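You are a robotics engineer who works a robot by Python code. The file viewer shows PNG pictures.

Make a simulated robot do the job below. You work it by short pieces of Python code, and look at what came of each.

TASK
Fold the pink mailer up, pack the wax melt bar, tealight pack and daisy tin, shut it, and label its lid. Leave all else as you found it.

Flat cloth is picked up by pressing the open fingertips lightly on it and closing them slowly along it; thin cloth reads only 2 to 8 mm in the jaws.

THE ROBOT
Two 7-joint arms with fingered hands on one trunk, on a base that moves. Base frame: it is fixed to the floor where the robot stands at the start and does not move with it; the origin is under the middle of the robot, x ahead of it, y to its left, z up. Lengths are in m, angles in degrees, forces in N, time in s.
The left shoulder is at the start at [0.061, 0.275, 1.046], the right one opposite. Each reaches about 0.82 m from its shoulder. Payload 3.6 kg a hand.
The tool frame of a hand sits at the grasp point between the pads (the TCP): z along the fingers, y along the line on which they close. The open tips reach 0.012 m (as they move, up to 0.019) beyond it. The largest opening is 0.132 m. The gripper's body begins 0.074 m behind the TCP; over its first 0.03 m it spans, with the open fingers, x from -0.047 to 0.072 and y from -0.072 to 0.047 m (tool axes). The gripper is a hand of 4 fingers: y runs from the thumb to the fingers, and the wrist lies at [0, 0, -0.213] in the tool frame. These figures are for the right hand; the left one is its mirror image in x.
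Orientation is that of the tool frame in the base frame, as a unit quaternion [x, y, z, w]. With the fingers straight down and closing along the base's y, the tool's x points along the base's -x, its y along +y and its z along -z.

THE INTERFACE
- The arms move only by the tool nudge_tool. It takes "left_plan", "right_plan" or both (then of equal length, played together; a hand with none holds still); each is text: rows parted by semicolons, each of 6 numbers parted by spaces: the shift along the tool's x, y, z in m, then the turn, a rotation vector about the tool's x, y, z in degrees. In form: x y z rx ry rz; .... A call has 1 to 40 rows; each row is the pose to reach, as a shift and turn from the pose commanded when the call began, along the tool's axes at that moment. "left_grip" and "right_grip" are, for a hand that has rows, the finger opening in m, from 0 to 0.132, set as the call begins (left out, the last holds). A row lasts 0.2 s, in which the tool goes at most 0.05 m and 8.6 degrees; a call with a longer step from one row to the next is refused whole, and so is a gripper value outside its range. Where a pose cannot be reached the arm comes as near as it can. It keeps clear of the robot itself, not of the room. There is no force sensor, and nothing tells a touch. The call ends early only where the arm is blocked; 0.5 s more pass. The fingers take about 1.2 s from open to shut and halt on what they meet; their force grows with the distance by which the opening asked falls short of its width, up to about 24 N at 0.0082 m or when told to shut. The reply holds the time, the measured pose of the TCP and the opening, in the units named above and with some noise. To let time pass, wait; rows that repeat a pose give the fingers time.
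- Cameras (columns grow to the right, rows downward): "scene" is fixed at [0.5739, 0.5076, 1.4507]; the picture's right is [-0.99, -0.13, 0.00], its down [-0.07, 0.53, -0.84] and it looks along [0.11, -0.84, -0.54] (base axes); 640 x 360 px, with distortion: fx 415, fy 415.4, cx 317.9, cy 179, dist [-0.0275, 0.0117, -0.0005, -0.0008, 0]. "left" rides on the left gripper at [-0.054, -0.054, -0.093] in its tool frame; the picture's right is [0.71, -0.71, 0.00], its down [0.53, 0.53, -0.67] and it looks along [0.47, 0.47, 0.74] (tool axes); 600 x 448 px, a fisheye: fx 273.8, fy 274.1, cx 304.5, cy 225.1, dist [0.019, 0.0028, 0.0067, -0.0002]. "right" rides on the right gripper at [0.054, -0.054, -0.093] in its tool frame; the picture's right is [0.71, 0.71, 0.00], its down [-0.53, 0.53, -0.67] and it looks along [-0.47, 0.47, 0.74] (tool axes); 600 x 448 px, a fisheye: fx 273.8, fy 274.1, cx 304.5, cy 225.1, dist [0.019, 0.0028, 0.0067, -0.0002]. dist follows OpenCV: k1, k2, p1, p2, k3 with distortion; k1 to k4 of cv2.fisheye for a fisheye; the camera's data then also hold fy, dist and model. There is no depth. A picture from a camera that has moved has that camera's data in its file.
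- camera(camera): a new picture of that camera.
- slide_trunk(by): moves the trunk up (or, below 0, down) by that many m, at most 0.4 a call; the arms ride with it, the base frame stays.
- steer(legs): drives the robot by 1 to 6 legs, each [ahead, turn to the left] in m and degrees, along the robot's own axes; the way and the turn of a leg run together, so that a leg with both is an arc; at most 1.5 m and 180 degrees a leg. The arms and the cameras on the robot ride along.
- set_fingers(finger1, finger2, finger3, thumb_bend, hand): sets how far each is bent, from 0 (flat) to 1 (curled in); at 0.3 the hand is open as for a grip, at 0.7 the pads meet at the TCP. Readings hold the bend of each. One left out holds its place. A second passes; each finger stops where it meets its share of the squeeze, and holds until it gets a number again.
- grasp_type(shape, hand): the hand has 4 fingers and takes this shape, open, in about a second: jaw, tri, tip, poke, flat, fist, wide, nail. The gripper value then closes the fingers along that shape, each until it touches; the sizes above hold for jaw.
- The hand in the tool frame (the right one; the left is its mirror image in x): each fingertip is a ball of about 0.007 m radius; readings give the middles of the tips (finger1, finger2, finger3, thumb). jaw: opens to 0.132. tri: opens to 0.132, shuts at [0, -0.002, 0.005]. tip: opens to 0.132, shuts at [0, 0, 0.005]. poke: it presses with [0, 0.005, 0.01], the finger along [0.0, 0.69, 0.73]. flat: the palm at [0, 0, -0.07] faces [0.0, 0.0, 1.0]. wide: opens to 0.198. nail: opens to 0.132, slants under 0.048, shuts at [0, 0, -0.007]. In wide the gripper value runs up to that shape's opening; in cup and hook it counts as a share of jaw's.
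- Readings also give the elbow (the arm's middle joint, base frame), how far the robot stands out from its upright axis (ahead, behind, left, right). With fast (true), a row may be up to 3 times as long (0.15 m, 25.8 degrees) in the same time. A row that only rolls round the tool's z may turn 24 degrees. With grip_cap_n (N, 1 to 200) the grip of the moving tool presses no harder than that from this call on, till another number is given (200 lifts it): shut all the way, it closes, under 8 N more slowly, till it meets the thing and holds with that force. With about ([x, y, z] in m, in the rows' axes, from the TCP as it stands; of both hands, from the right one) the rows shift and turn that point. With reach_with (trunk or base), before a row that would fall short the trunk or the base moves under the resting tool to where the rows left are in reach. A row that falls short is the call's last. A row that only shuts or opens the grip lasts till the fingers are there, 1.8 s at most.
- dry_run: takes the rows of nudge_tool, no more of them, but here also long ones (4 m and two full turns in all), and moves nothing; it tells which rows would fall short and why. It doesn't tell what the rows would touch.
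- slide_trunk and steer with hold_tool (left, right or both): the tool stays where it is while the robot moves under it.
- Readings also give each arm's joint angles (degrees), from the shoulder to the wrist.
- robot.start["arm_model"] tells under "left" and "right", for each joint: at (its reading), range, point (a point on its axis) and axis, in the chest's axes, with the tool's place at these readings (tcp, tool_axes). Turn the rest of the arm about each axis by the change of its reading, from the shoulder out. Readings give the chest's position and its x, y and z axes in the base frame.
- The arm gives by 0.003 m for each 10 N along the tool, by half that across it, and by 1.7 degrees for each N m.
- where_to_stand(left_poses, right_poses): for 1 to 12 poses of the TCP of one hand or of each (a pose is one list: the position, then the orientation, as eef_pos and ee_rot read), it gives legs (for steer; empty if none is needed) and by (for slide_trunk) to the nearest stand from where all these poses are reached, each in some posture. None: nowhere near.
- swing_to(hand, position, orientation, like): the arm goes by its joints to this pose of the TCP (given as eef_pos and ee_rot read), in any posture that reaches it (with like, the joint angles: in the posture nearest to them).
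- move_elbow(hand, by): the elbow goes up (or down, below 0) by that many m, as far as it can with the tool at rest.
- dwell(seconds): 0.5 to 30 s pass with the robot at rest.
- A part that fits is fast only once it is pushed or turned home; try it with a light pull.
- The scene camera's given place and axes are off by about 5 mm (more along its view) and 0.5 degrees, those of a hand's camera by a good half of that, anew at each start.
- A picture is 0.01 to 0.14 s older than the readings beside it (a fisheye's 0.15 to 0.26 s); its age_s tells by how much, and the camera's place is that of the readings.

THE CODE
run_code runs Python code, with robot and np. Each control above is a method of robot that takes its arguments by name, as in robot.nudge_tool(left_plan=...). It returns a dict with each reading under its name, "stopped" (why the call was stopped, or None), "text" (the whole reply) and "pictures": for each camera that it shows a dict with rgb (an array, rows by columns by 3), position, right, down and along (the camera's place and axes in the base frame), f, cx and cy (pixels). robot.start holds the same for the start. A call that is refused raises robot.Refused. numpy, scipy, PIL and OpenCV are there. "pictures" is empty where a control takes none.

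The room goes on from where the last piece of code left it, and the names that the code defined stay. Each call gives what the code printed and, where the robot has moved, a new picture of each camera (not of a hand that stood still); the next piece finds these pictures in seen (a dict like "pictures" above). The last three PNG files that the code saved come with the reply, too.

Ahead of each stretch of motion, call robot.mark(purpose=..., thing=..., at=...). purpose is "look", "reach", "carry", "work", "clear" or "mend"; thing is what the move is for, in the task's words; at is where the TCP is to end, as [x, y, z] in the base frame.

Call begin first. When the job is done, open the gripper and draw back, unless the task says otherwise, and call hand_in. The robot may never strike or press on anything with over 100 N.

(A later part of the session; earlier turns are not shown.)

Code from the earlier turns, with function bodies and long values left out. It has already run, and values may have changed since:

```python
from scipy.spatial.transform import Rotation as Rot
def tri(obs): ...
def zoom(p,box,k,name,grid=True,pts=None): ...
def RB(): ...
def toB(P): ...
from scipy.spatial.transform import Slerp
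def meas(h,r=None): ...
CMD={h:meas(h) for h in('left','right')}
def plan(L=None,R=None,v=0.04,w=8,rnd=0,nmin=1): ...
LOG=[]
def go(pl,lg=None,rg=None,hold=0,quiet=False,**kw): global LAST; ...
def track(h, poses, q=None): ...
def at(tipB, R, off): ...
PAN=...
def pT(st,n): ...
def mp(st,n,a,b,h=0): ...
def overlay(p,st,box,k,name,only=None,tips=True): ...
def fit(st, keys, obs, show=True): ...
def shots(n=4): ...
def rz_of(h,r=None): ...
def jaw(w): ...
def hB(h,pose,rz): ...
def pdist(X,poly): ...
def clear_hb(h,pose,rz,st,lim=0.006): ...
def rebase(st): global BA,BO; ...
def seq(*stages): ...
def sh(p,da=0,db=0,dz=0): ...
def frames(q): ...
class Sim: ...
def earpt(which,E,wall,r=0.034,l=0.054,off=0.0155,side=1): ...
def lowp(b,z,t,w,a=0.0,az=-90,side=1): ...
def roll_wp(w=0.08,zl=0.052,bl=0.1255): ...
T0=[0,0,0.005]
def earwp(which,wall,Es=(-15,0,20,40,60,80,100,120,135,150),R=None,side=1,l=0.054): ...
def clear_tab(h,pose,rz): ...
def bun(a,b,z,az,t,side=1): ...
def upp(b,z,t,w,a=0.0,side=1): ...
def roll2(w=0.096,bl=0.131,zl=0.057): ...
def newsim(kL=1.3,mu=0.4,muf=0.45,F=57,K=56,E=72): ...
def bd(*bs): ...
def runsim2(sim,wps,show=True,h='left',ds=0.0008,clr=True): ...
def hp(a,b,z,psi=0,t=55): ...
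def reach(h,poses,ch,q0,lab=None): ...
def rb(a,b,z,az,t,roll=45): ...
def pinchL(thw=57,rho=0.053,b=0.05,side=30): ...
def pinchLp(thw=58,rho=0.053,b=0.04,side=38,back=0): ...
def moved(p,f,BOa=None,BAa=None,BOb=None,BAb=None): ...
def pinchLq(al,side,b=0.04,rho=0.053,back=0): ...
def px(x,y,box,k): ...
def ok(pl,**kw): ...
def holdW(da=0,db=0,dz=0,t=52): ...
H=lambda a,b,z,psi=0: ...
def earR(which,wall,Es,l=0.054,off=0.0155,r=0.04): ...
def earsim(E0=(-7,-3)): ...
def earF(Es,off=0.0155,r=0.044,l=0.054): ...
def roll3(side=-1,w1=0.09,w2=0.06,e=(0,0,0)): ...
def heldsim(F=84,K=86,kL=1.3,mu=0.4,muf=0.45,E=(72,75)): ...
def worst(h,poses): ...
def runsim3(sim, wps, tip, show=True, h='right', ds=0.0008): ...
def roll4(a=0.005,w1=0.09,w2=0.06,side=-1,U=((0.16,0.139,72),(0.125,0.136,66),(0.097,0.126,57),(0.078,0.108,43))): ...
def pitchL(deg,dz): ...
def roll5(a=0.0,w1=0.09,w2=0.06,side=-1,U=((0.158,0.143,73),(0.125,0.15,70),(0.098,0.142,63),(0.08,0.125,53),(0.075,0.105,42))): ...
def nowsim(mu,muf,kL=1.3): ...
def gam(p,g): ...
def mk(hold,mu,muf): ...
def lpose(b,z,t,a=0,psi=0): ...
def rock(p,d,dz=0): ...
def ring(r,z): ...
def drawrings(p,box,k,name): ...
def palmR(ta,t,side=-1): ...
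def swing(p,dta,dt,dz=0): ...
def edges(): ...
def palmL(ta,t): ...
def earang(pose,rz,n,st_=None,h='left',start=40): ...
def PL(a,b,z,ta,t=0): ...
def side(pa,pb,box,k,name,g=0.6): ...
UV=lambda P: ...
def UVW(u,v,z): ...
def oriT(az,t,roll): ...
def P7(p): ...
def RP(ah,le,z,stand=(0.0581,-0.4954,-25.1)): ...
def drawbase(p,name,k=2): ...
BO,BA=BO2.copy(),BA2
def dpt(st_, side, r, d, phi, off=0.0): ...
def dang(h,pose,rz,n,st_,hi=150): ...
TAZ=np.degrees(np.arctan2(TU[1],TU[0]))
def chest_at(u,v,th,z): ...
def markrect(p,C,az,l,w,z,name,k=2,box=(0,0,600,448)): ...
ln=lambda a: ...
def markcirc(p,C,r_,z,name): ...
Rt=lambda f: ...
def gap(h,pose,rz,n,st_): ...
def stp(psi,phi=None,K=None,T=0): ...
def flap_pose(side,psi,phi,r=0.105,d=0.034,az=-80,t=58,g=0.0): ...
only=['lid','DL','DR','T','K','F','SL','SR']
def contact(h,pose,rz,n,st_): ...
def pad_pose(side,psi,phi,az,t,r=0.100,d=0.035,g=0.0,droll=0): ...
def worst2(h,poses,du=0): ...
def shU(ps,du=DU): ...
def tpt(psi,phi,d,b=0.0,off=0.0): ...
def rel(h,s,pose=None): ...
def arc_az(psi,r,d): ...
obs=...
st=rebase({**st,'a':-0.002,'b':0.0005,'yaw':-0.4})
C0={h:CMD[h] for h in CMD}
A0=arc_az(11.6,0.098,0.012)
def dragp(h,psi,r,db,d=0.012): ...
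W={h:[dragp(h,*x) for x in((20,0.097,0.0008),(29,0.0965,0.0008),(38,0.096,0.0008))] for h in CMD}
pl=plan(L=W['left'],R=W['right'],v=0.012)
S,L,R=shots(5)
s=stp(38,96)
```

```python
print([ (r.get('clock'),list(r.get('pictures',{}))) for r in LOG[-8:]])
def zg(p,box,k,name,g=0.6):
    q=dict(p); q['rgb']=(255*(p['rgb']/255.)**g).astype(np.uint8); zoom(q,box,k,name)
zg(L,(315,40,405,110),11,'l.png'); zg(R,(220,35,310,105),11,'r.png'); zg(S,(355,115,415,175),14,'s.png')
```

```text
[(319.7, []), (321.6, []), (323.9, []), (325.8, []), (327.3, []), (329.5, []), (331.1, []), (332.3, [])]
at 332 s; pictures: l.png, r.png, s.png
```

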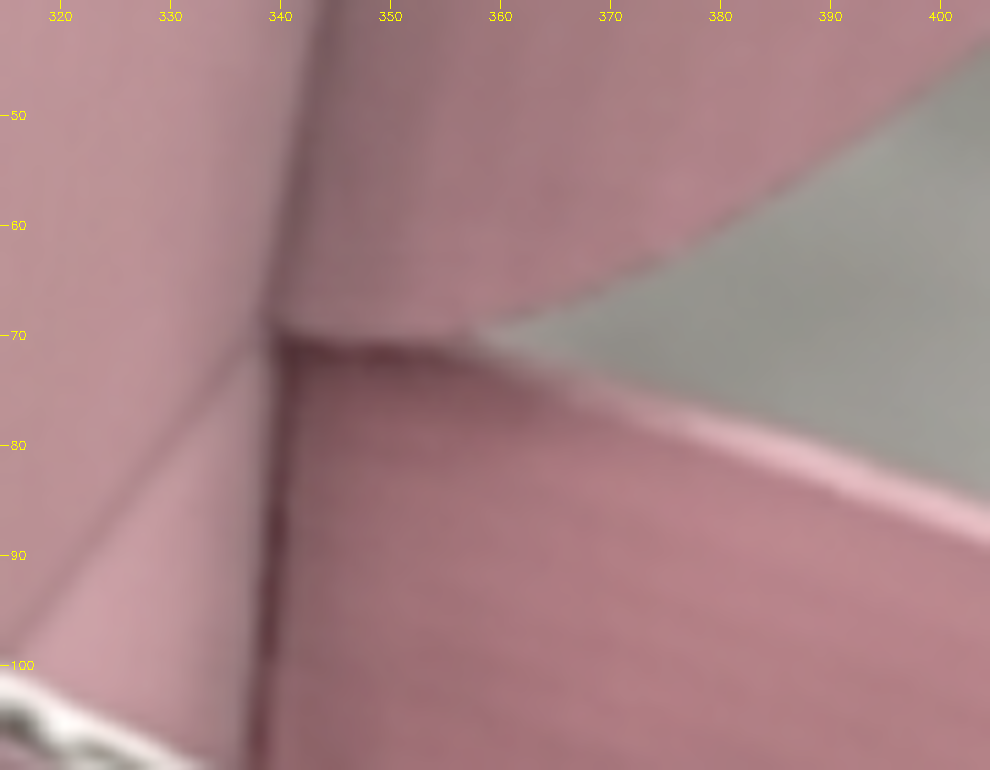

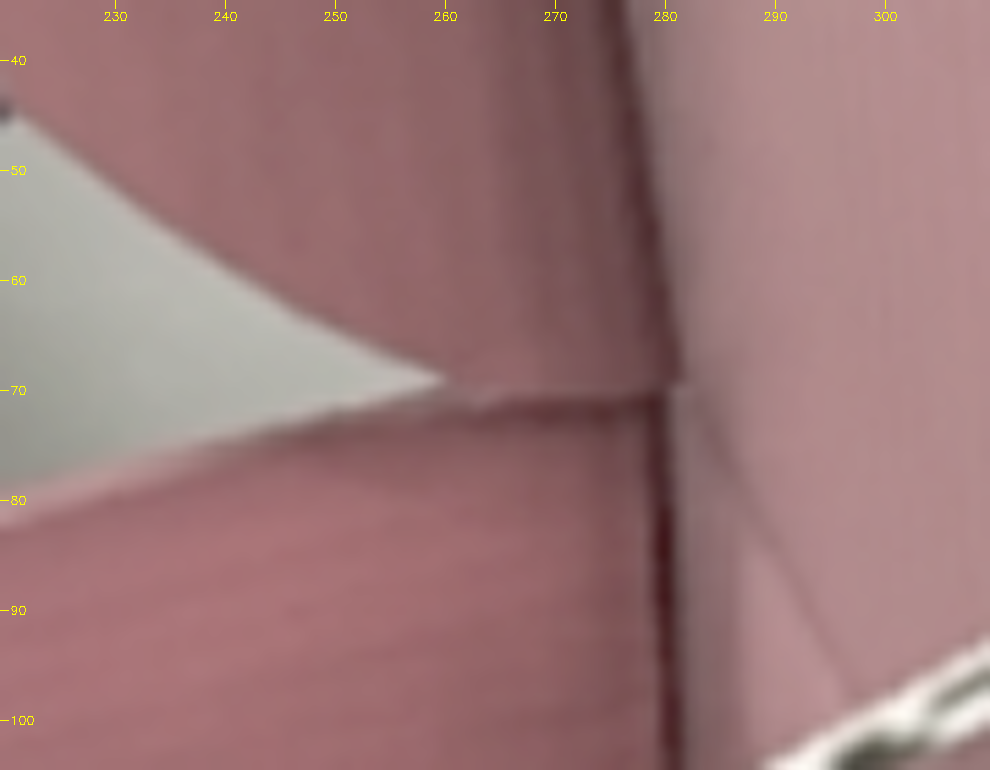

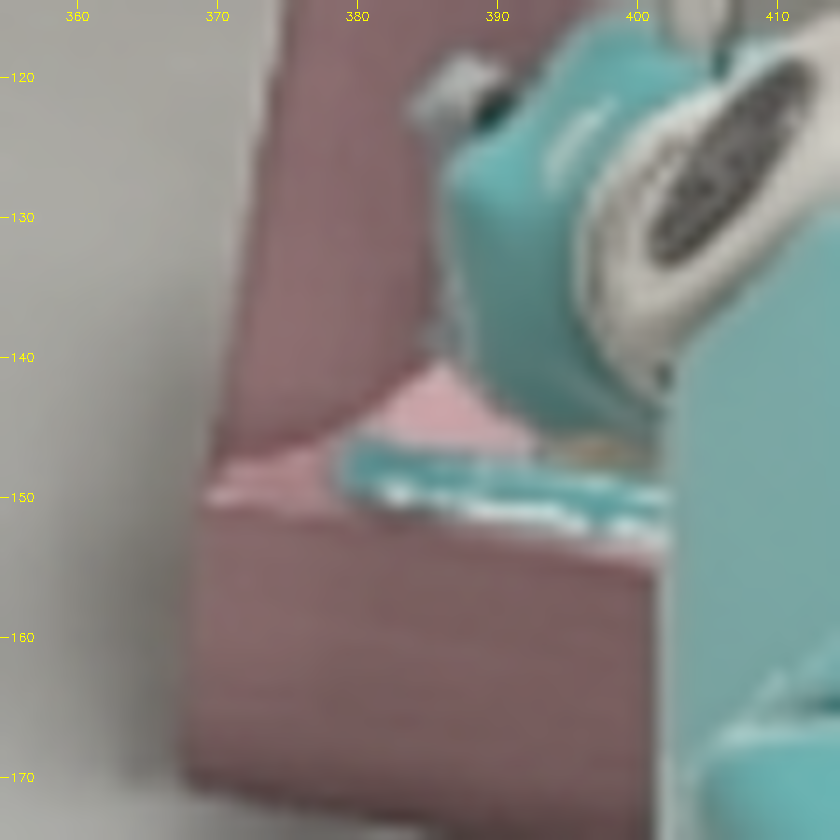

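```python
obs=[(L,'DL',0.2613,0.167,(345,120)),(L,'lid',0.283,0.104,(170,46)),(L,'DR',0.212,-0.167,(408,41)),(L,'F',-0.1453,-0.1128,(467,117)),(L,'lid',0.1453,-0.106,(339,70)),
(R,'lid',0.283,-0.104,(400,52)),(R,'DR',0.2613,-0.167,(234,141)),(R,'DL',0.212,0.167,(220,44)),(R,'F',-0.1453,0.1128,(155,106)),(R,'lid',0.1453,0.106,(281,70)),(S,'base',0.0742,0.1155,(367.5,171)),(S,'lid',0.2895,-0.104,(391.5,80.5))]
s=fit(stp(9,92,K=87),['a','b','z','yaw','lid','DL','DR','F'],obs); print('psi',s['K']+s['lid']-90)
st=rebase({**st,'a':s['a'],'b':s['b'],'yaw':s['yaw']}); print(UV(BO),np.degrees(BA)-TAZ)
def gpose(sd,s,r=0.103,d=0.042,gam=21,pit=8,n=0.0):
    nm='DL' if sd==1 else 'DR'; R_,t=pT(s,nm); rr,dd,nn=R_[:,0],sd*R_[:,1],R_[:,2]; g,p=np.radians([gam,pit])
    z=-np.cos(g)*(np.cos(p)*rr+np.sin(p)*dd)+np.sin(g)*nn; c=nn-(nn@z)*z; c/=np.linalg.norm(c); e=np.cross(z,c)
    x,y=((e-c),(-c-e)) if sd==1 else ((c+e),(e-c))
    return at(mp(s,nm,0.1453+r,sd*(0.104+d),n),RB()@np.stack([x/2**.5,y/2**.5,z],1),T0)
PIN=[(0.012,0.005)]*4
for sd,h in((1,'left'),(-1,'right')):
    ps=[]
    for psi,phi,r_,pit,rz,da in((1,51,0.145,8,jaw(0.045),0),(1,51,0.103,8,jaw(0.045),0),(1,51,0.103,8,PIN,0),(1,70,0.103,8,PIN,0.02),(1,91,0.103,8,PIN,0.05),(30,91,0.103,4,PIN,0.05),(58,91,0.103,-2,PIN,0.05),(58,87,0.103,-2,jaw(0.03),0.05),(58,87,0.145,-2,jaw(0.03),0.05)):
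        s_=stp(psi,phi); po=gpose(sd,s_,r=r_,pit=pit); ps.append(sh(po,da))
        print(h,psi,phi,toB(po[0]).round(3),clear_hb(h,po,rz,s_,0.014))
    o=track(h,ps); print([x[0].round().tolist() for x in o[::2]]); print(worst(h,ps)); print(ok({h:ps}))
    print(np.degrees(Rot.from_matrix(CMD[h][1].T@ps[0][1]).magnitude()))
```

```text
{'a': -0.0144, 'b': 0.0084, 'z': -0.0006, 'yaw': -2.3, 'lid': 7.2, 'DL': 102.3, 'DR': 92.1, 'F': 87.1} res [2.3 4.2 1.5 2.2 2.6 3.9 0.5 2.5 0.9 2.  0.5 1.1]
psi 4.213142103271423
[[ 0.6325 -0.5158  0.801 ]] 4.616166956145273
left 1 51 [0.043 0.132 0.222] ['T-f1p 13', 'DL-f2d 12']
left 1 51 [0.044 0.132 0.18 ] ['T-f1p 13', 'DL-f1d 12', 'DL-f2d 10', 'DL-f3d 10', 'DL-thd 12']
left 1 51 [0.044 0.132 0.18 ] ['DL-f1d 0', 'DL-f2d -2', 'DL-f3d -2', 'DL-thd 0']
left 1 70 [0.037 0.12  0.18 ] ['DL-f1d 0', 'DL-f2d -2', 'DL-f3d -2', 'DL-thd 0']
left 1 91 [0.033 0.105 0.18 ] ['T-f1p 13', 'DL-f1d 0', 'DL-f2d -2', 'DL-f3d -2', 'DL-thd 0']
left 30 91 [-0.013  0.105  0.145] ['lid-f1p 11', 'T-f1p 10', 'DL-f1d 0', 'DL-f2d -2', 'DL-f3d -2', 'DL-thd 0']
left 58 91 [-0.036  0.105  0.095] ['F-thm 12', 'FL-f3d 3', 'lid-f1p 6', 'T-f1p 4', 'T-palm 8', 'DL-f1d 0', 'DL-f2d -2', 'DL-f3d -2', 'DL-thd 0', 'OL-f3d 1', 'SL-f3d -0', 'SL-thd 11', 'IL-f3d 2', 'IL-thd 11']
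left 58 87 [-0.035  0.108  0.095] ['F-thm 6', 'FL-f3d 1', 'lid-f1m 3', 'T-f1p -0', 'T-palm 8', 'DL-f1d 7', 'DL-f2d 5', 'DL-f3d 5', 'DL-thd 7', 'OL-f3d -3', 'SL-f3d -3', 'SL-thd 11', 'IL-f3d 4', 'IL-thd 10']
left 58 87 [-0.071  0.108  0.117] ['T-f1p -0', 'DL-f2d 8']
left end q [ 102.   45.  -97.  140. -153.   81.  -12.] max err 0.0 0.0 elbow v min -0.096 end -0.096
[[103.0, 50.0, -73.0, 84.0, -59.0, 82.0, -113.0], [100.0, 50.0, -75.0, 87.0, -61.0, 78.0, -113.0], [106.0, 48.0, -83.0, 89.0, -71.0, 66.0, -69.0], [99.0, 45.0, -100.0, 134.0, -159.0, 76.0, -10.0], [102.0, 45.0, -97.0, 140.0, -153.0, 81.0, -12.0]]
[-0.417, -0.424, -0.424, -0.434, -0.44, -0.493, -0.502, -0.502, -0.5]
True
75.15898787483457
right 1 51 [ 0.043 -0.132  0.222] ['T-f1p 13', 'DR-f2d 12']
right 1 51 [ 0.044 -0.132  0.18 ] ['T-f1p 13', 'DR-f1d 12', 'DR-f2d 10', 'DR-f3d 10', 'DR-thd 12']
right 1 51 [ 0.044 -0.132  0.18 ] ['DR-f1d 0', 'DR-f2d -2', 'DR-f3d -2', 'DR-thd 0']
right 1 70 [ 0.037 -0.12   0.18 ] ['DR-f1d 0', 'DR-f2d -2', 'DR-f3d -2', 'DR-thd 0']
right 1 91 [ 0.033 -0.105  0.18 ] ['T-f1p 13', 'DR-f1d 0', 'DR-f2d -2', 'DR-f3d -2', 'DR-thd 0']
right 30 91 [-0.013 -0.105  0.145] ['lid-f1p 11', 'T-f1p 10', 'DR-f1d 0', 'DR-f2d -2', 'DR-f3d -2', 'DR-thd 0']
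right 58 91 [-0.036 -0.105  0.095] ['F-thm 12', 'FR-f3d 3', 'lid-f1p 6', 'T-f1p 4', 'T-palm 8', 'DR-f1d 0', 'DR-f2d -2', 'DR-f3d -2', 'DR-thd 0', 'OR-f3d 1', 'SR-f3d -0', 'SR-thd 11', 'IR-f3d 1', 'IR-thd 11']
right 58 87 [-0.035 -0.108  0.095] ['F-thm 6', 'FR-f3d 1', 'lid-f1m 3', 'T-f1p -0', 'T-palm 8', 'DR-f1d 7', 'DR-f2d 5', 'DR-f3d 5', 'DR-thd 7', 'OR-f3d -3', 'SR-f3d -3', 'SR-thd 11', 'IR-f3d 4', 'IR-thd 10']
right 58 87 [-0.071 -0.108  0.117] ['T-f1p -0', 'DR-f2d 8']
right end q [  72.   73.  -73.  143. -153.   58.  -46.] max err 0.0099 1.3 elbow v min -0.996 end -0.996
[[98.0, 55.0, -68.0, 77.0, -59.0, 93.0, -133.0], [94.0, 55.0, -70.0, 80.0, -60.0, 88.0, -134.0], [99.0, 56.0, -77.0, 85.0, -68.0, 72.0, -91.0], [74.0, 70.0, -80.0, 136.0, -160.0, 53.0, -39.0], [72.0, 73.0, -73.0, 143.0, -153.0, 58.0, -46.0]]
[-0.893, -0.901, -0.901, -0.907, -0.897, -0.967, -0.99, -0.991, -1.0]
True
70.85165646072006
at 332 s; pictures: scene
```

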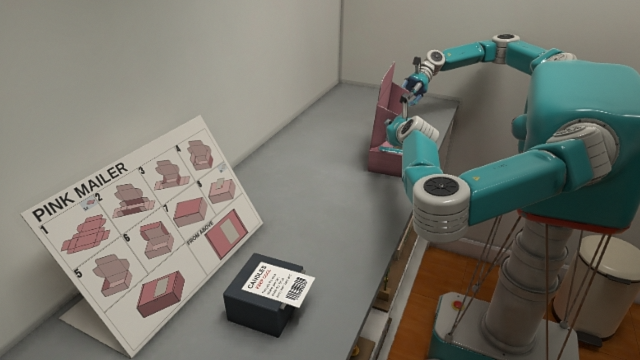

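```python
def mins(h,po,rz,s_,skip=('DL','DR')):
    A,ra,na=hB(h,po,rz); out={}
    for n,v in PAN.items():
        if n in skip: continue
        R_,t=pT(s_,n); d=pdist((A-t)@R_,v[3])-ra; k='lid' if n in('lid','T') else 'box'
        if k not in out or d.min()<out[k][0]/1000: out[k]=(round(d.min()*1000),n+'-'+str(na[d.argmin()]))
    return out
for gam_ in(21,27,33):
  for r_,d_ in((0.107,0.040),(0.104,0.044)):
    for pit in(4,-4,-12):
        s_=stp(54,89); po=gpose(1,s_,r=r_,d=d_,gam=gam_,pit=pit)
        print(gam_,r_,d_,pit,mins('left',po,PIN,s_),mins('left',po,jaw(0.026),s_))
for dz in(0,0.08,0.14):
  for da in(0.03,0.06):
    for sd,h in((1,'left'),(-1,'right')):
        ps=[sh(gpose(sd,stp(psi,phi),r=r_,d=0.041,gam=27,pit=pit),da*f,0,-dz) for psi,phi,r_,pit,f in((-2,52,0.145,8,0),(-2,52,0.106,8,0),(0,70,0.106,8,.4),(0,90,0.106,8,1),(27,90,0.106,3,1),(55,90,0.106,-2,1),(55,90,0.145,-2,1))]
        print(dz,da,end=' '); track(h,ps)
```

```text
21 0.107 0.04 4 {'box': (12, 'SL-f3d'), 'lid': (8, 'T-f1p')} {'box': (7, 'SL-f3d'), 'lid': (4, 'T-f1p')}
21 0.107 0.04 -4 {'box': (13, 'SL-f3d'), 'lid': (0, 'T-f1p')} {'box': (7, 'SL-f3d'), 'lid': (-3, 'T-f1p')}
21 0.107 0.04 -12 {'box': (13, 'SL-f3d'), 'lid': (-8, 'T-f1p')} {'box': (8, 'SL-f3d'), 'lid': (-10, 'T-f1p')}
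21 0.104 0.044 4 {'box': (7, 'SL-f3d'), 'lid': (12, 'T-f1p')} {'box': (2, 'SL-f3d'), 'lid': (8, 'T-f1p')}
21 0.104 0.044 -4 {'box': (8, 'SL-f3d'), 'lid': (4, 'T-f1p')} {'box': (2, 'SL-f3d'), 'lid': (1, 'T-f1p')}
21 0.104 0.044 -12 {'box': (8, 'SL-f3d'), 'lid': (-5, 'T-f1p')} {'box': (3, 'SL-f3d'), 'lid': (-8, 'T-f1p')}
27 0.107 0.04 4 {'box': (11, 'SL-f3d'), 'lid': (8, 'T-f1p')} {'box': (6, 'SL-f3d'), 'lid': (4, 'T-f1p')}
27 0.107 0.04 -4 {'box': (12, 'SL-f3d'), 'lid': (1, 'T-f1p')} {'box': (6, 'SL-f3d'), 'lid': (-4, 'T-f1p')}
27 0.107 0.04 -12 {'box': (13, 'SL-f3d'), 'lid': (-6, 'T-f1p')} {'box': (7, 'SL-f3d'), 'lid': (-10, 'T-f1p')}
27 0.104 0.044 4 {'box': (6, 'SL-f3d'), 'lid': (12, 'T-f1p')} {'box': (1, 'SL-f3d'), 'lid': (8, 'T-f1p')}
27 0.104 0.044 -4 {'box': (7, 'SL-f3d'), 'lid': (5, 'T-f1p')} {'box': (1, 'SL-f3d'), 'lid': (0, 'T-f1p')}
27 0.104 0.044 -12 {'box': (8, 'SL-f3d'), 'lid': (-2, 'T-f1p')} {'box': (2, 'SL-f3d'), 'lid': (-7, 'T-f1p')}
33 0.107 0.04 4 {'box': (10, 'SL-f3d'), 'lid': (8, 'T-f1p')} {'box': (5, 'SL-f3d'), 'lid': (3, 'T-f1p')}
33 0.107 0.04 -4 {'box': (11, 'SL-f3d'), 'lid': (2, 'T-f1p')} {'box': (6, 'SL-f3d'), 'lid': (-4, 'T-f1p')}
33 0.107 0.04 -12 {'box': (12, 'SL-f3d'), 'lid': (-4, 'T-f1p')} {'box': (6, 'SL-f3d'), 'lid': (-10, 'T-f1p')}
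33 0.104 0.044 4 {'box': (5, 'SL-f3d'), 'lid': (12, 'T-f1p')} {'box': (0, 'SL-f3d'), 'lid': (7, 'T-f1p')}
33 0.104 0.044 -4 {'box': (6, 'SL-f3d'), 'lid': (5, 'T-f1p')} {'box': (1, 'SL-f3d'), 'lid': (0, 'T-f1p')}
33 0.104 0.044 -12 {'box': (7, 'SL-f3d'), 'lid': (-1, 'lid-f1p')} {'box': (1, 'SL-f3d'), 'lid': (-6, 'T-f1p')}
0 0.03 left end q [  96.   50.  -90.  143. -154.   78.  -14.] max err 0.008 1.2 elbow v min -0.082 end -0.065
0 0.03 right end q [  69.   79.  -69.  143. -148.   49.  -46.] max err 0.0219 2.7 elbow v min -1.013 end -1.013
0 0.06 left end q [  94.   52.  -89.  139. -154.   72.  -19.] max err 0.0 0.0 elbow v min -0.082 end -0.053
0 0.06 right end q [  71.   76.  -70.  139. -146.   46.  -49.] max err 0.0 0.0 elbow v min -1.005 end -1.005
0.08 0.03 left end q [  81.   45.  -94.  140. -163.   80.  -17.] max err 0.0356 10.1 elbow v min -0.071 end -0.064
0.08 0.03 right end q [  46.   69.  -60.  141. -161.   49.  -54.] max err 0.0019 0.8 elbow v min -1.010 end -1.010
0.08 0.06 left end q [  76.   47.  -87.  135. -163.   74.  -24.] max err 0.0271 8.0 elbow v min -0.074 end -0.047
0.08 0.06 right end q [  53.   69.  -65.  135. -159.   45.  -53.] max err 0.0 0.0 elbow v min -1.003 end -1.003
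0.14 0.03 left end q [  78.   41. -103.  135. -163.   79.  -11.] max err 0.0676 19.3 elbow v min -0.077 end -0.077
0.14 0.03 right end q [  25.   57.  -47.  134. -163.   48.  -72.] max err 0.0051 2.1 elbow v min -0.992 end -0.992
0.14 0.06 left end q [  67.   44.  -89.  130. -163.   72.  -25.] max err 0.0567 16.9 elbow v min -0.077 end -0.047
0.14 0.06 right end q [  34.   59.  -53.  129. -162.   44.  -67.] max err 0.0025 1.1 elbow v min -0.990 end -0.990
at 332 s; pictures: none, as the robot has not moved
```

```python
def tpose(sd,s,d=0.046,b=0.06,t=45,lead=0,n=0.0):
    R_,_=pT({**s,'T':s['T']+lead},'T'); rr,bb=R_[:,0],R_[:,1]; tt=np.radians(t)
    z=-np.cos(tt)*rr-sd*np.sin(tt)*bb; c=np.sin(tt)*rr-sd*np.cos(tt)*bb; e=np.cross(z,c)
    x,y=((e-c),(-c-e)) if sd==1 else ((c+e),(e-c))
    return at(mp(s,'T',0.2895+d,sd*b,n),RB()@np.stack([x/2**.5,y/2**.5,z],1),T0)
def mins2(h,po,rz,s_,skip=()):
    A,ra,na=hB(h,po,rz); out=[]
    for n,v in PAN.items():
        if n in skip: continue
        R_,t=pT(s_,n); d=pdist((A-t)@R_,v[3])-ra
        if d.min()<0.02: out.append('%s-%s %d'%(n,na[d.argmin()],round(d.min()*1000)))
    return out
st['K']=85
for t_,b_ in((45,0.06),(55,0.06)):
  for sd,h in((1,'left'),(-1,'right')):
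    ps=[]
    for psi,T_,d_,bb,rz,da in((-3,0,0.058,0.138,jaw(0.045),0),(-3,0,0.046,b_,jaw(0.045),0),(-3,0,0.046,b_,PIN,0.05),(3,30,0.046,b_,PIN,0.06),(4,60,0.046,b_,PIN,0.06),(4,97,0.046,b_,PIN,0.06),(0,55,0.046,b_,jaw(0.04),0.06)):
        s_=stp(psi,53,T=T_); po=tpose(sd,s_,d=d_,b=bb,t=t_); ps.append(sh(po,da))
        if sd==1: print(h,psi,T_,toB(po[0]).round(3),mins2(h,po,rz,s_))
    o=track(h,ps); print([x[0].round().tolist() for x in o[1::2]]); print(worst(h,ps)); print(ok({h:ps}))
# tuck flap at rest against the hands that pinch the dust flaps
for gam_ in(27,33,38):
  for pit in(10,2):
    for T_ in(42,52):
        s_=stp(54,90,T=T_); po=gpose(1,s_,r=0.106,d=0.041,gam=gam_,pit=pit); s2=stp(-2,53,T=T_)
        print(gam_,pit,T_,mins2('left',po,PIN,s_,('DL','F','FL','OL','IL')),mins2('left',po,jaw(0.026),s_,('DL','F','FL','OL','IL')),mins2('left',gpose(1,s2,r=0.106,d=0.041,gam=gam_,pit=8),jaw(0.04),s2))
```

```text
left -3 0 [0.091 0.142 0.278] []
left -3 0 [0.091 0.064 0.266] ['T-f2d 11']
left -3 0 [0.091 0.064 0.266] ['T-f1d -1']
left 3 30 [0.046 0.064 0.258] ['T-f1d -1']
left 4 60 [0.026 0.064 0.238] ['T-f1d -1']
left 4 97 [0.022 0.064 0.207] ['T-f1d -1', 'DL-f3p 17']
left 0 55 [0.04  0.064 0.245] ['T-f2d 10']
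left end q [  63.   32.  -28.  111. -132.   69.  -85.] max err 0.0356 16.2 elbow v min -0.134 end -0.093
[[100.0, 46.0, -67.0, 75.0, -53.0, 66.0, -80.0], [102.0, 55.0, -77.0, 99.0, -84.0, 39.0, -74.0], [41.0, 29.0, -36.0, 120.0, -163.0, 36.0, -99.0]]
[-0.364, -0.393, -0.342, -0.446, -0.482, -0.484, -0.472]
True
right end q [  83.   67.  -64.  108.  -90.   29. -101.] max err 0.0 0.0 elbow v min -0.974 end -0.962
[[98.0, 50.0, -68.0, 65.0, -44.0, 80.0, -100.0], [93.0, 62.0, -68.0, 92.0, -62.0, 47.0, -108.0], [43.0, 52.0, -38.0, 115.0, -163.0, 10.0, -95.0]]
[-0.896, -0.868, -0.797, -0.932, -0.977, -0.981, -0.964]
True
left -3 0 [0.091 0.142 0.278] []
left -3 0 [0.091 0.064 0.266] ['T-f1d 11']
left -3 0 [0.091 0.064 0.266] ['T-f1d -1']
left 3 30 [0.046 0.064 0.258] ['T-f1d -1']
left 4 60 [0.026 0.064 0.238] ['T-f1d -1']
left 4 97 [0.022 0.064 0.207] ['T-f1d -1', 'DL-f3p 5']
left 0 55 [0.04  0.064 0.245] ['T-f2d 10']
left end q [  66.   44.  -38.  109. -117.   47.  -88.] max err 0.0001 0.1 elbow v min -0.106 end -0.044
[[93.0, 49.0, -63.0, 80.0, -50.0, 58.0, -83.0], [93.0, 56.0, -69.0, 98.0, -76.0, 34.0, -87.0], [46.0, 38.0, -39.0, 115.0, -163.0, 22.0, -104.0]]
[-0.361, -0.394, -0.348, -0.434, -0.467, -0.47, -0.457]
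True
right end q [  58.   47.  -24.  100.  -89.   54. -122.] max err 0.0001 8.5 elbow v min -0.976 end -0.922
[[92.0, 52.0, -64.0, 68.0, -39.0, 75.0, -103.0], [85.0, 60.0, -60.0, 89.0, -53.0, 48.0, -120.0], [36.0, 36.0, -18.0, 108.0, -87.0, 30.0, -171.0]]
[-0.913, -0.888, -0.825, -0.938, -0.978, -0.982, -0.965]
True
27 10 42 ['lid-f1m 17', 'T-f1p -4', 'SL-f3d 8'] ['lid-f1m 13', 'T-f1p -9', 'SL-f3d 4'] ['lid-f1m 14', 'T-f1p -7', 'DL-f2d 8']
27 10 52 ['lid-f1m 17', 'T-f1p -8', 'SL-f3d 8'] ['lid-f1m 13', 'T-f1p -9', 'SL-f3d 4'] ['lid-f1m 14', 'T-f1m -6', 'DL-f2d 8']
27 2 42 ['lid-f1m 11', 'T-f1p -8', 'SL-f3d 9'] ['lid-f1m 6', 'T-f1p -10', 'SL-f3d 4'] ['lid-f1m 14', 'T-f1p -7', 'DL-f2d 8']
27 2 52 ['lid-f1m 11', 'T-f1p -8', 'SL-f3d 9'] ['lid-f1m 6', 'T-f1p -7', 'SL-f3d 4'] ['lid-f1m 14', 'T-f1m -6', 'DL-f2d 8']
33 10 42 ['lid-f1m 17', 'T-f1p -1', 'SL-f3d 7'] ['lid-f1m 13', 'T-f1p -7', 'SL-f3d 3'] ['lid-f1m 12', 'T-f1p -2', 'DL-f3d 7']
33 10 52 ['lid-f1m 17', 'T-f1p -5', 'SL-f3d 7'] ['lid-f1m 13', 'T-f1p -8', 'SL-f3d 3'] ['lid-f1m 12', 'T-f1m -3', 'DL-f3d 7']
33 2 42 ['lid-f1m 11', 'T-f1p -4', 'SL-f3d 8'] ['lid-f1m 7', 'T-f1p -10', 'SL-f3d 3'] ['lid-f1m 12', 'T-f1p -2', 'DL-f3d 7']
33 2 52 ['lid-f1m 11', 'T-f1p -6', 'SL-f3d 8'] ['lid-f1m 7', 'T-f1m -7', 'SL-f3d 3'] ['lid-f1m 12', 'T-f1m -3', 'DL-f3d 7']
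38 10 42 ['lid-f1m 17', 'T-f1p 2', 'SL-f3d 7'] ['lid-f1m 13', 'T-f1p -5', 'SL-f3d 2'] ['lid-f1m 11', 'T-f1m 1', 'DL-f3d 6']
38 10 52 ['lid-f1m 17', 'T-f1p -1', 'SL-f3d 7'] ['lid-f1m 13', 'T-f1m -5', 'SL-f3d 2'] ['lid-f1m 11', 'T-f1m -1', 'DL-f3d 6']
38 2 42 ['lid-f1m 11', 'T-f1p -1', 'SL-f3d 7'] ['lid-f1m 7', 'T-f1p -6', 'SL-f3d 2'] ['lid-f1m 11', 'T-f1m 1', 'DL-f3d 6']
38 2 52 ['lid-f1m 11', 'T-f1p -2', 'SL-f3d 7'] ['lid-f1m 7', 'T-f1m -6', 'SL-f3d 2'] ['lid-f1m 11', 'T-f1m -1', 'DL-f3d 6']
at 332 s; pictures: scene
```

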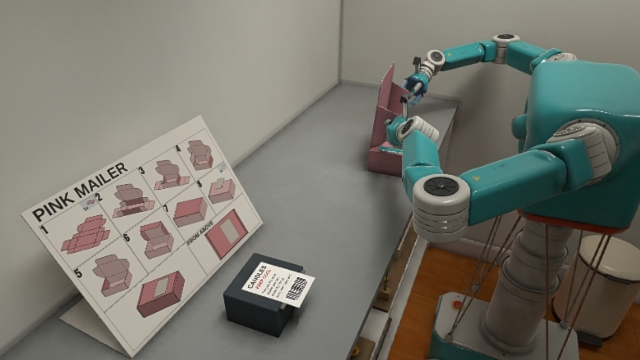

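```python
sk=('DL','F','FL','OL','IL')
for gam_ in(30,37):
  for pit in(18,26,34,45):
    s_=stp(53,90,T=48); po=gpose(1,s_,r=0.104,d=0.044,gam=gam_,pit=pit); s2=stp(-2,53,T=48)
    z=RB().T@po[1][:,2]
    print(gam_,pit,'az %.0f t %.0f'%(np.degrees(np.arctan2(z[1],z[0])),np.degrees(np.arccos(-z[2]))),mins2('left',po,PIN,s_,('DL','FL','IL')),mins2('left',po,jaw(0.024),s_,('DL','FL','IL')),mins2('left',gpose(1,s2,r=0.104,d=0.044,gam=gam_,pit=pit),jaw(0.04),s2))
for gam_,pit in((37,18),(37,26)):
  for dz in(0,-0.06):
    for da in(0.06,0.085):
      for sd,h in((1,'left'),(-1,'right')):
        ps=[sh(gpose(sd,stp(psi,phi),r=r_,d=0.044,gam=gam_,pit=p_),da,0,-dz) for psi,phi,r_,p_ in((-2,52,0.145,30),(-2,52,0.104,30),(0,70,0.104,30),(0,90,0.104,30),(14,90,0.104,28),(27,90,0.104,(30+pit)/2),(40,90,0.104,pit+2),(53,90,0.104,pit),(53,90,0.135,pit))]
        print(gam_,pit,dz,da,end=' '); track(h,ps)
```

```text
30 18 az -31 t 74 ['F-thp 9', 'T-f1p 1', 'OL-f3d 6', 'SL-f3d 5'] ['F-thm 6', 'T-f1p -4', 'OL-f3d 3', 'SL-f3d 2'] ['T-f1p 4', 'DL-f2d 7']
30 26 az -30 t 80 ['F-thp 1', 'T-f1p 6', 'OL-f3d 5', 'SL-f3d 5'] ['F-thm -2', 'T-f1p 1', 'OL-f3d 2', 'SL-f3d 2'] ['lid-f2d 20', 'T-f1p 10', 'DL-f2d 7']
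30 34 az -30 t 87 ['F-thp -7', 'T-f1p 12', 'OL-f3m 5', 'SL-thm 2'] ['F-thp -7', 'T-f1p 8', 'OL-f3d 2', 'SL-f3d 2'] ['T-f1p 17', 'DL-f2d 7']
30 45 az -30 t 97 ['F-thp -9', 'OL-thp 3', 'SL-thp 2'] ['F-thp -7', 'T-f1p 17', 'OL-f3d 3', 'SL-f3d 3'] ['DL-f2d 7']
37 18 az -39 t 75 ['F-thp 9', 'T-f1p 5', 'OL-f3d 5', 'SL-f3d 5'] ['F-thm 6', 'T-f1p -1', 'OL-f3d 2', 'SL-f3d 1'] ['lid-f2d 19', 'T-f1m 8', 'DL-f2d 6']
37 26 az -38 t 81 ['F-thp 1', 'T-f1p 9', 'OL-f3d 5', 'SL-thm 3'] ['F-thm -1', 'T-f1p 3', 'OL-f3d 2', 'SL-f3d 1'] ['lid-f2d 18', 'T-f1m 14', 'DL-f2d 6']
37 34 az -37 t 88 ['F-thp -7', 'T-f1p 14', 'OL-thp 1', 'SL-thm -3'] ['F-thp -7', 'T-f1p 9', 'OL-f3d 2', 'SL-thm 1'] ['lid-f2d 18', 'T-f1m 19', 'DL-f3d 6']
37 45 az -37 t 96 ['F-thp -9', 'OL-thp -3', 'SL-thm -2'] ['F-thp -7', 'T-f1p 17', 'OL-thp 0', 'SL-f3d 3'] ['lid-f2d 19', 'DL-f3d 6']
37 18 0 0.06 left end q [  30.   29.  -37.  138. -163.   67.  -88.] max err 0.0466 14.6 elbow v min -0.068 end -0.068
37 18 0 0.06 right end q [  32.   65.  -37.  135. -154.   32.  -78.] max err 0.0 0.0 elbow v min -1.012 end -1.012
37 18 0 0.085 left end q [  32.   30.  -36.  134. -163.   63.  -88.] max err 0.035 11.5 elbow v min -0.074 end -0.065
37 18 0 0.085 right end q [  37.   64.  -40.  130. -152.   30.  -80.] max err 0.0 0.0 elbow v min -1.006 end -1.006
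37 18 -0.06 0.06 left end q [  58.   48.  -52.  142. -163.   71.  -57.] max err 0.0269 8.1 elbow v min -0.066 end -0.015
37 18 -0.06 0.06 right end q [  46.   74.  -42.  138. -150.   33.  -67.] max err 0.0 0.0 elbow v min -1.024 end -1.024
37 18 -0.06 0.085 left end q [  58.   49.  -52.  137. -163.   66.  -59.] max err 0.02 6.3 elbow v min -0.089 end -0.012
37 18 -0.06 0.085 right end q [  50.   73.  -45.  133. -148.   31.  -70.] max err 0.0 0.0 elbow v min -1.016 end -1.016
37 26 0 0.06 left end q [  10.    0.  -22.  136. -163.   60. -131.] max err 0.0469 15.8 elbow v min -0.198 end -0.198
37 26 0 0.06 right end q [  22.   56.  -29.  134. -156.   30.  -93.] max err 0.0 0.0 elbow v min -1.010 end -0.994
37 26 0 0.085 left end q [  15.    4.  -21.  132. -163.   58. -128.] max err 0.0337 11.8 elbow v min -0.181 end -0.181
37 26 0 0.085 right end q [  27.   56.  -32.  129. -155.   28.  -92.] max err 0.0 0.0 elbow v min -1.002 end -0.990
37 26 -0.06 0.06 left end q [  39.   33.  -38.  142. -163.   70.  -83.] max err 0.057 17.2 elbow v min -0.066 end -0.056
37 26 -0.06 0.06 right end q [  34.   66.  -32.  138. -156.   33.  -77.] max err 0.0 0.0 elbow v min -1.015 end -1.015
37 26 -0.06 0.085 left end q [  39.   32.  -35.  137. -163.   66.  -87.] max err 0.0449 14.2 elbow v min -0.089 end -0.061
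37 26 -0.06 0.085 right end q [  39.   65.  -35.  133. -154.   31.  -78.] max err 0.0 0.0 elbow v min -1.009 end -1.009
at 332 s; pictures: none, as the robot has not moved
```

```python
st['K']=85; sR=stp(-2.5,52); sR['DL']=54; sR['DR']=50
def mix(p,q,f): return (p[0]+(q[0]-p[0])*f,Slerp([0,1],Rot.from_matrix([p[1],q[1]]))([f]).as_matrix()[0])
W={}
for sd,h in((1,'left'),(-1,'right')):
    g=gpose(sd,sR,r=0.146,d=0.044,gam=27,pit=8)
    W[h]=[at((0.034,sd*0.148,0.152),mix(CMD[h],g,0.2)[1],T0),at((0.032,sd*0.178,0.195),mix(CMD[h],g,0.5)[1],T0),at((0.040,sd*0.158,0.232),mix(CMD[h],g,0.8)[1],T0),g]
    print(toB(CMD[h][0]).round(3),toB(g[0]).round(3))
pl=plan(L=W['left'],R=W['right'],v=0.03,w=8,rnd=1)
for h in pl:
    for i,p in enumerate(pl[h]): print(h,i,toB(p[0]).round(3),mins2(h,p,rz_of(h) if i<4 else jaw(0.045),sR))
    track(h,pl[h])
print(ok(pl))
```

```text
[0.014 0.106 0.141] [0.052 0.132 0.225]
[ 0.025 -0.121  0.141] [ 0.054 -0.134  0.225]
left 0 [0.024 0.131 0.149] ['DL-f1m -8']
left 1 [0.031 0.151 0.159] ['DL-thd -4']
left 2 [0.032 0.165 0.174] ['DL-thd 8']
left 3 [0.032 0.174 0.19 ] ['DL-f1d 16']
left 4 [0.034 0.176 0.205] []
left 5 [0.037 0.17  0.219] []
left 6 [0.041 0.161 0.229] []
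left 7 [0.046 0.148 0.23 ] []
left 8 [0.052 0.132 0.225] ['T-f1p 13', 'DL-f2d 11']
left end q [  99.   48.  -69.   77.  -54.   85. -114.] max err 0.0 0.0 elbow v min -0.080 end -0.080
right 0 [ 0.029 -0.138  0.149] ['DR-f2d -8']
right 1 [ 0.032 -0.153  0.159] ['DR-f1d -7']
right 2 [ 0.033 -0.165  0.174] ['DR-f1d 5']
right 3 [ 0.033 -0.174  0.19 ] ['DR-f1d 13']
right 4 [ 0.034 -0.176  0.205] []
right 5 [ 0.037 -0.17   0.219] []
right 6 [ 0.041 -0.161  0.229] []
right 7 [ 0.047 -0.149  0.23 ] []
right 8 [ 0.054 -0.134  0.225] ['T-f1p 13', 'DR-f2d 11']
right end q [  97.   49.  -67.   63.  -55.  101. -139.] max err 0.0 0.0 elbow v min -1.006 end -0.870
True
at 332 s; pictures: scene
```

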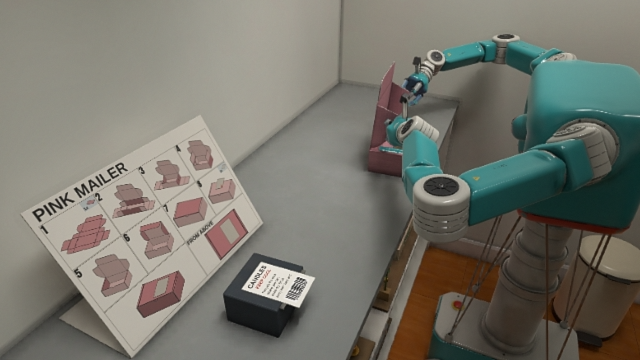

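```python
for sd,h in((1,'left'),(-1,'right')):
    g=W[h][-1]
    W[h]=[at((0.047,sd*0.150,0.152),mix(CMD[h],g,0.2)[1],T0),at((0.042,sd*0.180,0.197),mix(CMD[h],g,0.5)[1],T0),at((0.043,sd*0.160,0.233),mix(CMD[h],g,0.8)[1],T0),g]
pl=plan(L=W['left'],R=W['right'],v=0.03,w=8,rnd=1)
assert ok(pl)
robot.mark(purpose='mend',thing='pink mailer dust flaps',at=pl['left'][-1][0].round(3).tolist())
go({h:p[:4] for h,p in pl.items()},quiet=True)
go({h:p[4:] for h,p in pl.items()},lg=0.045,rg=0.045)
S,L,R=shots(5)
overlay(L,sR,(100,0,600,400),2,'l.png',only=only); overlay(R,sR,(0,0,500,400),2,'r.png',only=only); overlay(S,sR,(330,40,450,200),6,'s.png',only=only)
```

```text
t 335.6 stopped None
left B [0.0512 0.131  0.2252] err mm [-1.  -1.1  0.6] deg 0.2 w 0.0453 jaw bend [0.56, 0.56, 0.57, 0.56] q [  99.   48.  -68.   77.  -55.   86. -114.] elbow v -0.080 z 1.151
   tips tool [[-0.029, -0.0001, 0.0054], [-0.0001, 0.0293, 0.0045], [0.0286, 0.0, 0.0054], [0.0006, -0.0286, 0.0048]]
   tips B [[0.0553, 0.1027, 0.2323], [0.0785, 0.1311, 0.2136], [0.0449, 0.1542, 0.2088], [0.0226, 0.1273, 0.2283]]
right B [ 0.0539 -0.1328  0.2256] err mm [-0.4  1.6  1.1] deg 0.4 w 0.0437 jaw bend [0.57, 0.56, 0.56, 0.57] q [  97.   49.  -66.   63.  -55.  101. -139.] elbow v -0.872 z 1.141
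   tips tool [[0.0291, 0.0003, 0.0064], [0.0002, 0.0286, 0.0065], [-0.0287, -0.0001, 0.0048], [0.0004, -0.0292, 0.0067]]
   tips B [[0.056, -0.1038, 0.2321], [0.08, -0.1298, 0.2125], [0.0495, -0.1566, 0.2095], [0.0242, -0.1295, 0.2276]]
at 336 s; pictures: scene, right, left, l.png, r.png, s.png
```

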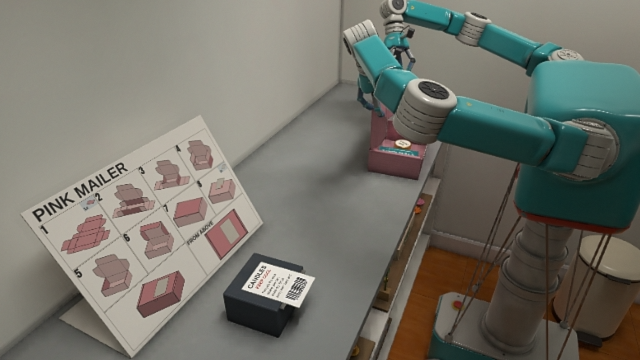

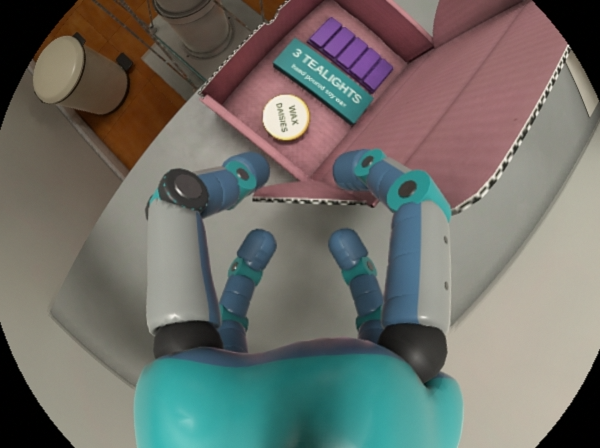

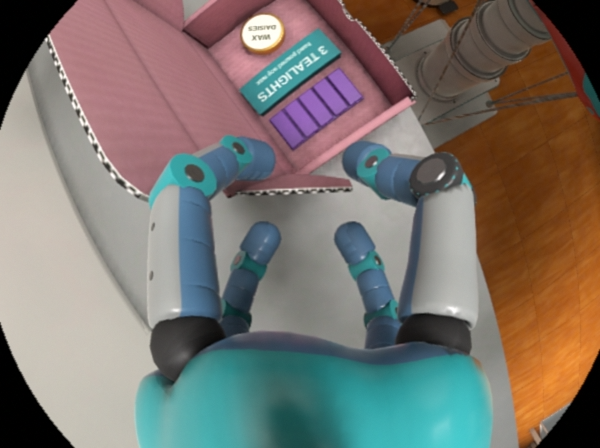

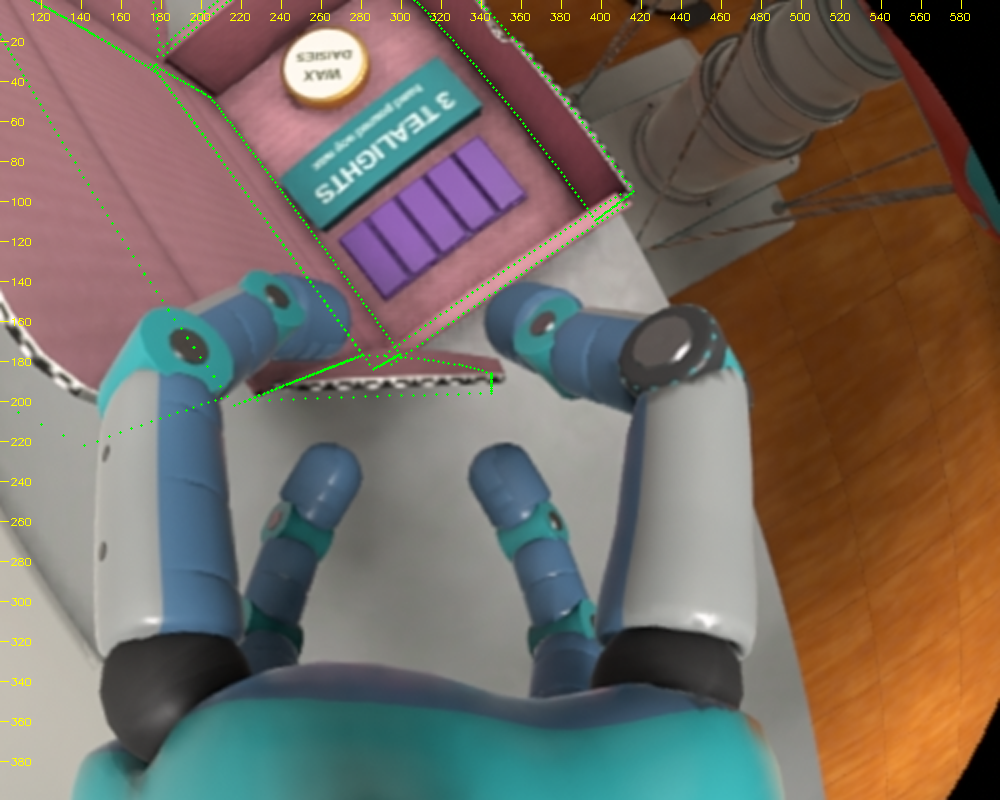

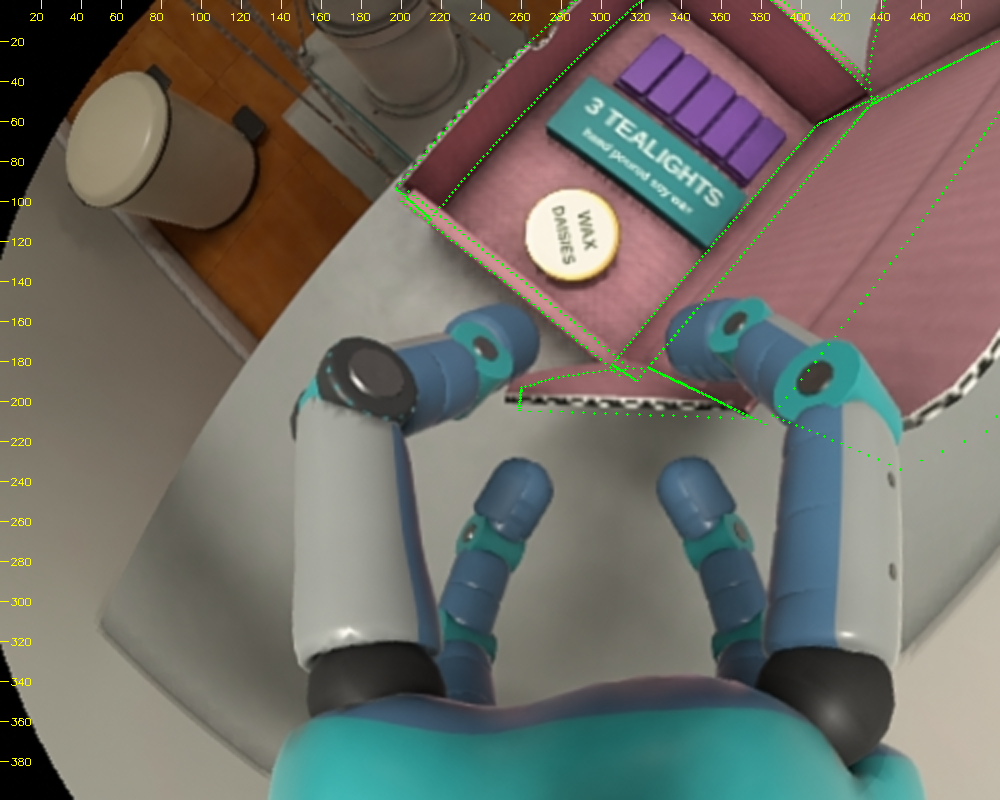

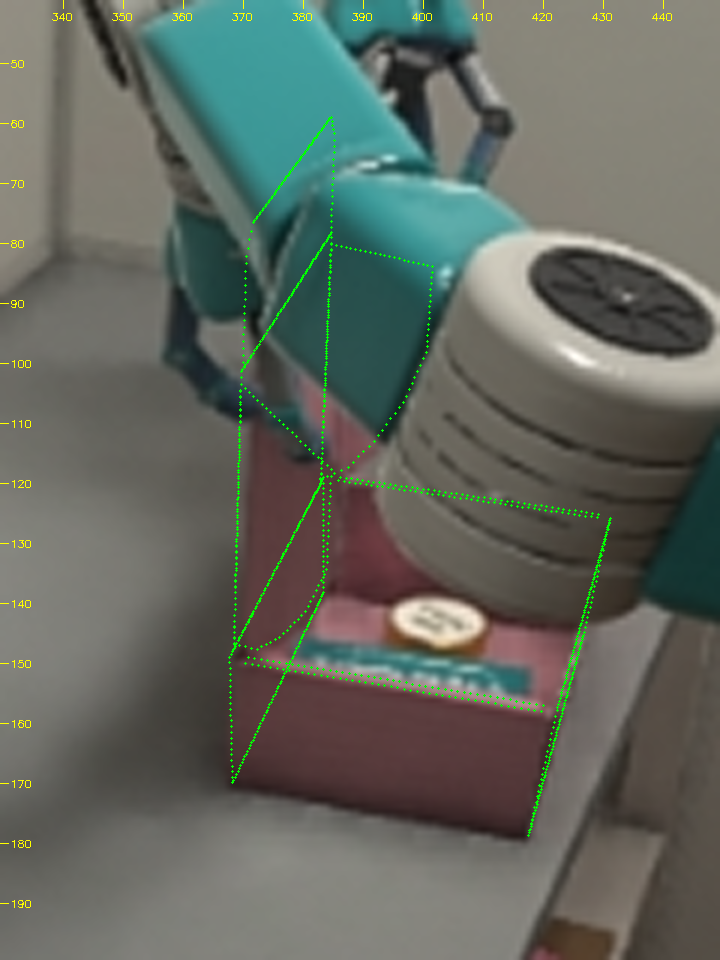

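```python
obs=[(L,'DL',0.2613,0.167,(351,188)),(L,'lid',0.283,0.104,(226,193)),(L,'F',-0.1453,0.1128,(415,95)),(L,'lid',0.1453,-0.106,(180,30)),(L,'T',(0.355,0.088),(0.355,-0.088),(108,158)),
(R,'DR',0.2613,-0.167,(253,199)),(R,'lid',0.283,-0.104,(373,205)),(R,'F',-0.1453,-0.1128,(200,94)),(R,'lid',0.1453,0.106,(436,48)),(R,'T',(0.355,0.088),(0.355,-0.088),(490,186)),(S,'base',0.0742,0.1155,(368.5,171)),(S,'base',-0.0742,0.1155,(417.5,179.5))]
s=fit(sR,['a','b','yaw','lid','DL','DR','F'],obs); print('psi',s['K']+s['lid']-90)
st=rebase(s); psi0=st['K']+st['lid']-90
W={h:[gpose(sd,st,r=0.106,d=0.041,gam=27,pit=8)] for sd,h in((1,'left'),(-1,'right'))}
pl=plan(L=W['left'],R=W['right'],v=0.014)
for h in pl:
    for p in pl[h]: print(h,toB(p[0]).round(3),mins2(h,p,rz_of(h),st))
assert ok(pl)
robot.mark(purpose='reach',thing='pink mailer dust flaps',at=pl['left'][-1][0].round(3).tolist())
go(pl)
S,L,R=shots(4)
overlay(L,st,(100,0,600,400),2,'l.png',only=only); overlay(R,st,(0,0,500,400),2,'r.png',only=only)
```

```text
{'a': 0.0002, 'b': -0.001, 'yaw': 0.4, 'lid': 5.1, 'DL': 54.3, 'DR': 51.1, 'F': 87.9} res [2.2 5.  0.5 6.1 6.1 0.3 3.4 2.8 3.2 1.5 0.7 0.5]
psi 0.07695018649677365
left [0.051 0.132 0.211] ['lid-f1d 17', 'T-f1p 5', 'DL-f3d 12']
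left [0.049 0.131 0.197] ['lid-f1m 15', 'T-f1p 7', 'DL-f1d 9']
left [0.048 0.13  0.183] ['lid-f1m 14', 'T-f1p 9', 'DL-f3d 8']
right [ 0.052 -0.133  0.211] ['lid-f1d 18', 'T-f1p 6', 'DR-f2d 10']
right [ 0.051 -0.133  0.197] ['lid-f1m 15', 'T-f1p 8', 'DR-f2d 9']
right [ 0.049 -0.132  0.183] ['lid-f1m 14', 'T-f1p 10', 'DR-f2d 8']
t 337.3 stopped None
left B [0.0482 0.1297 0.1819] err mm [ 0.5 -0.5 -1.3] deg 0.2 w 0.0453 jaw bend [0.56, 0.56, 0.56, 0.56] q [  95.   50.  -69.   84.  -60.   79. -112.] elbow v -0.067 z 1.131
   tips tool [[-0.029, -0.0001, 0.0054], [-0.0001, 0.0293, 0.0045], [0.0286, 0.0, 0.0054], [0.0006, -0.0286, 0.0048]]
   tips B [[0.0519, 0.1014, 0.1893], [0.076, 0.1297, 0.1716], [0.0428, 0.1528, 0.1651], [0.0195, 0.126, 0.1836]]
right B [ 0.0473 -0.1312  0.1829] err mm [-2.   0.7 -0.3] deg 0.3 w 0.0437 jaw bend [0.57, 0.56, 0.56, 0.57] q [  92.   52.  -66.   72.  -58.   94. -138.] elbow v -0.889 z 1.121
   tips tool [[0.0291, 0.0003, 0.0064], [0.0002, 0.0286, 0.0065], [-0.0287, -0.0001, 0.0048], [0.0004, -0.0292, 0.0067]]
   tips B [[0.0497, -0.1022, 0.1893], [0.074, -0.1289, 0.1709], [0.043, -0.1551, 0.1668], [0.0176, -0.1274, 0.1836]]
at 337 s; pictures: scene, right, left, l.png, r.png
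```

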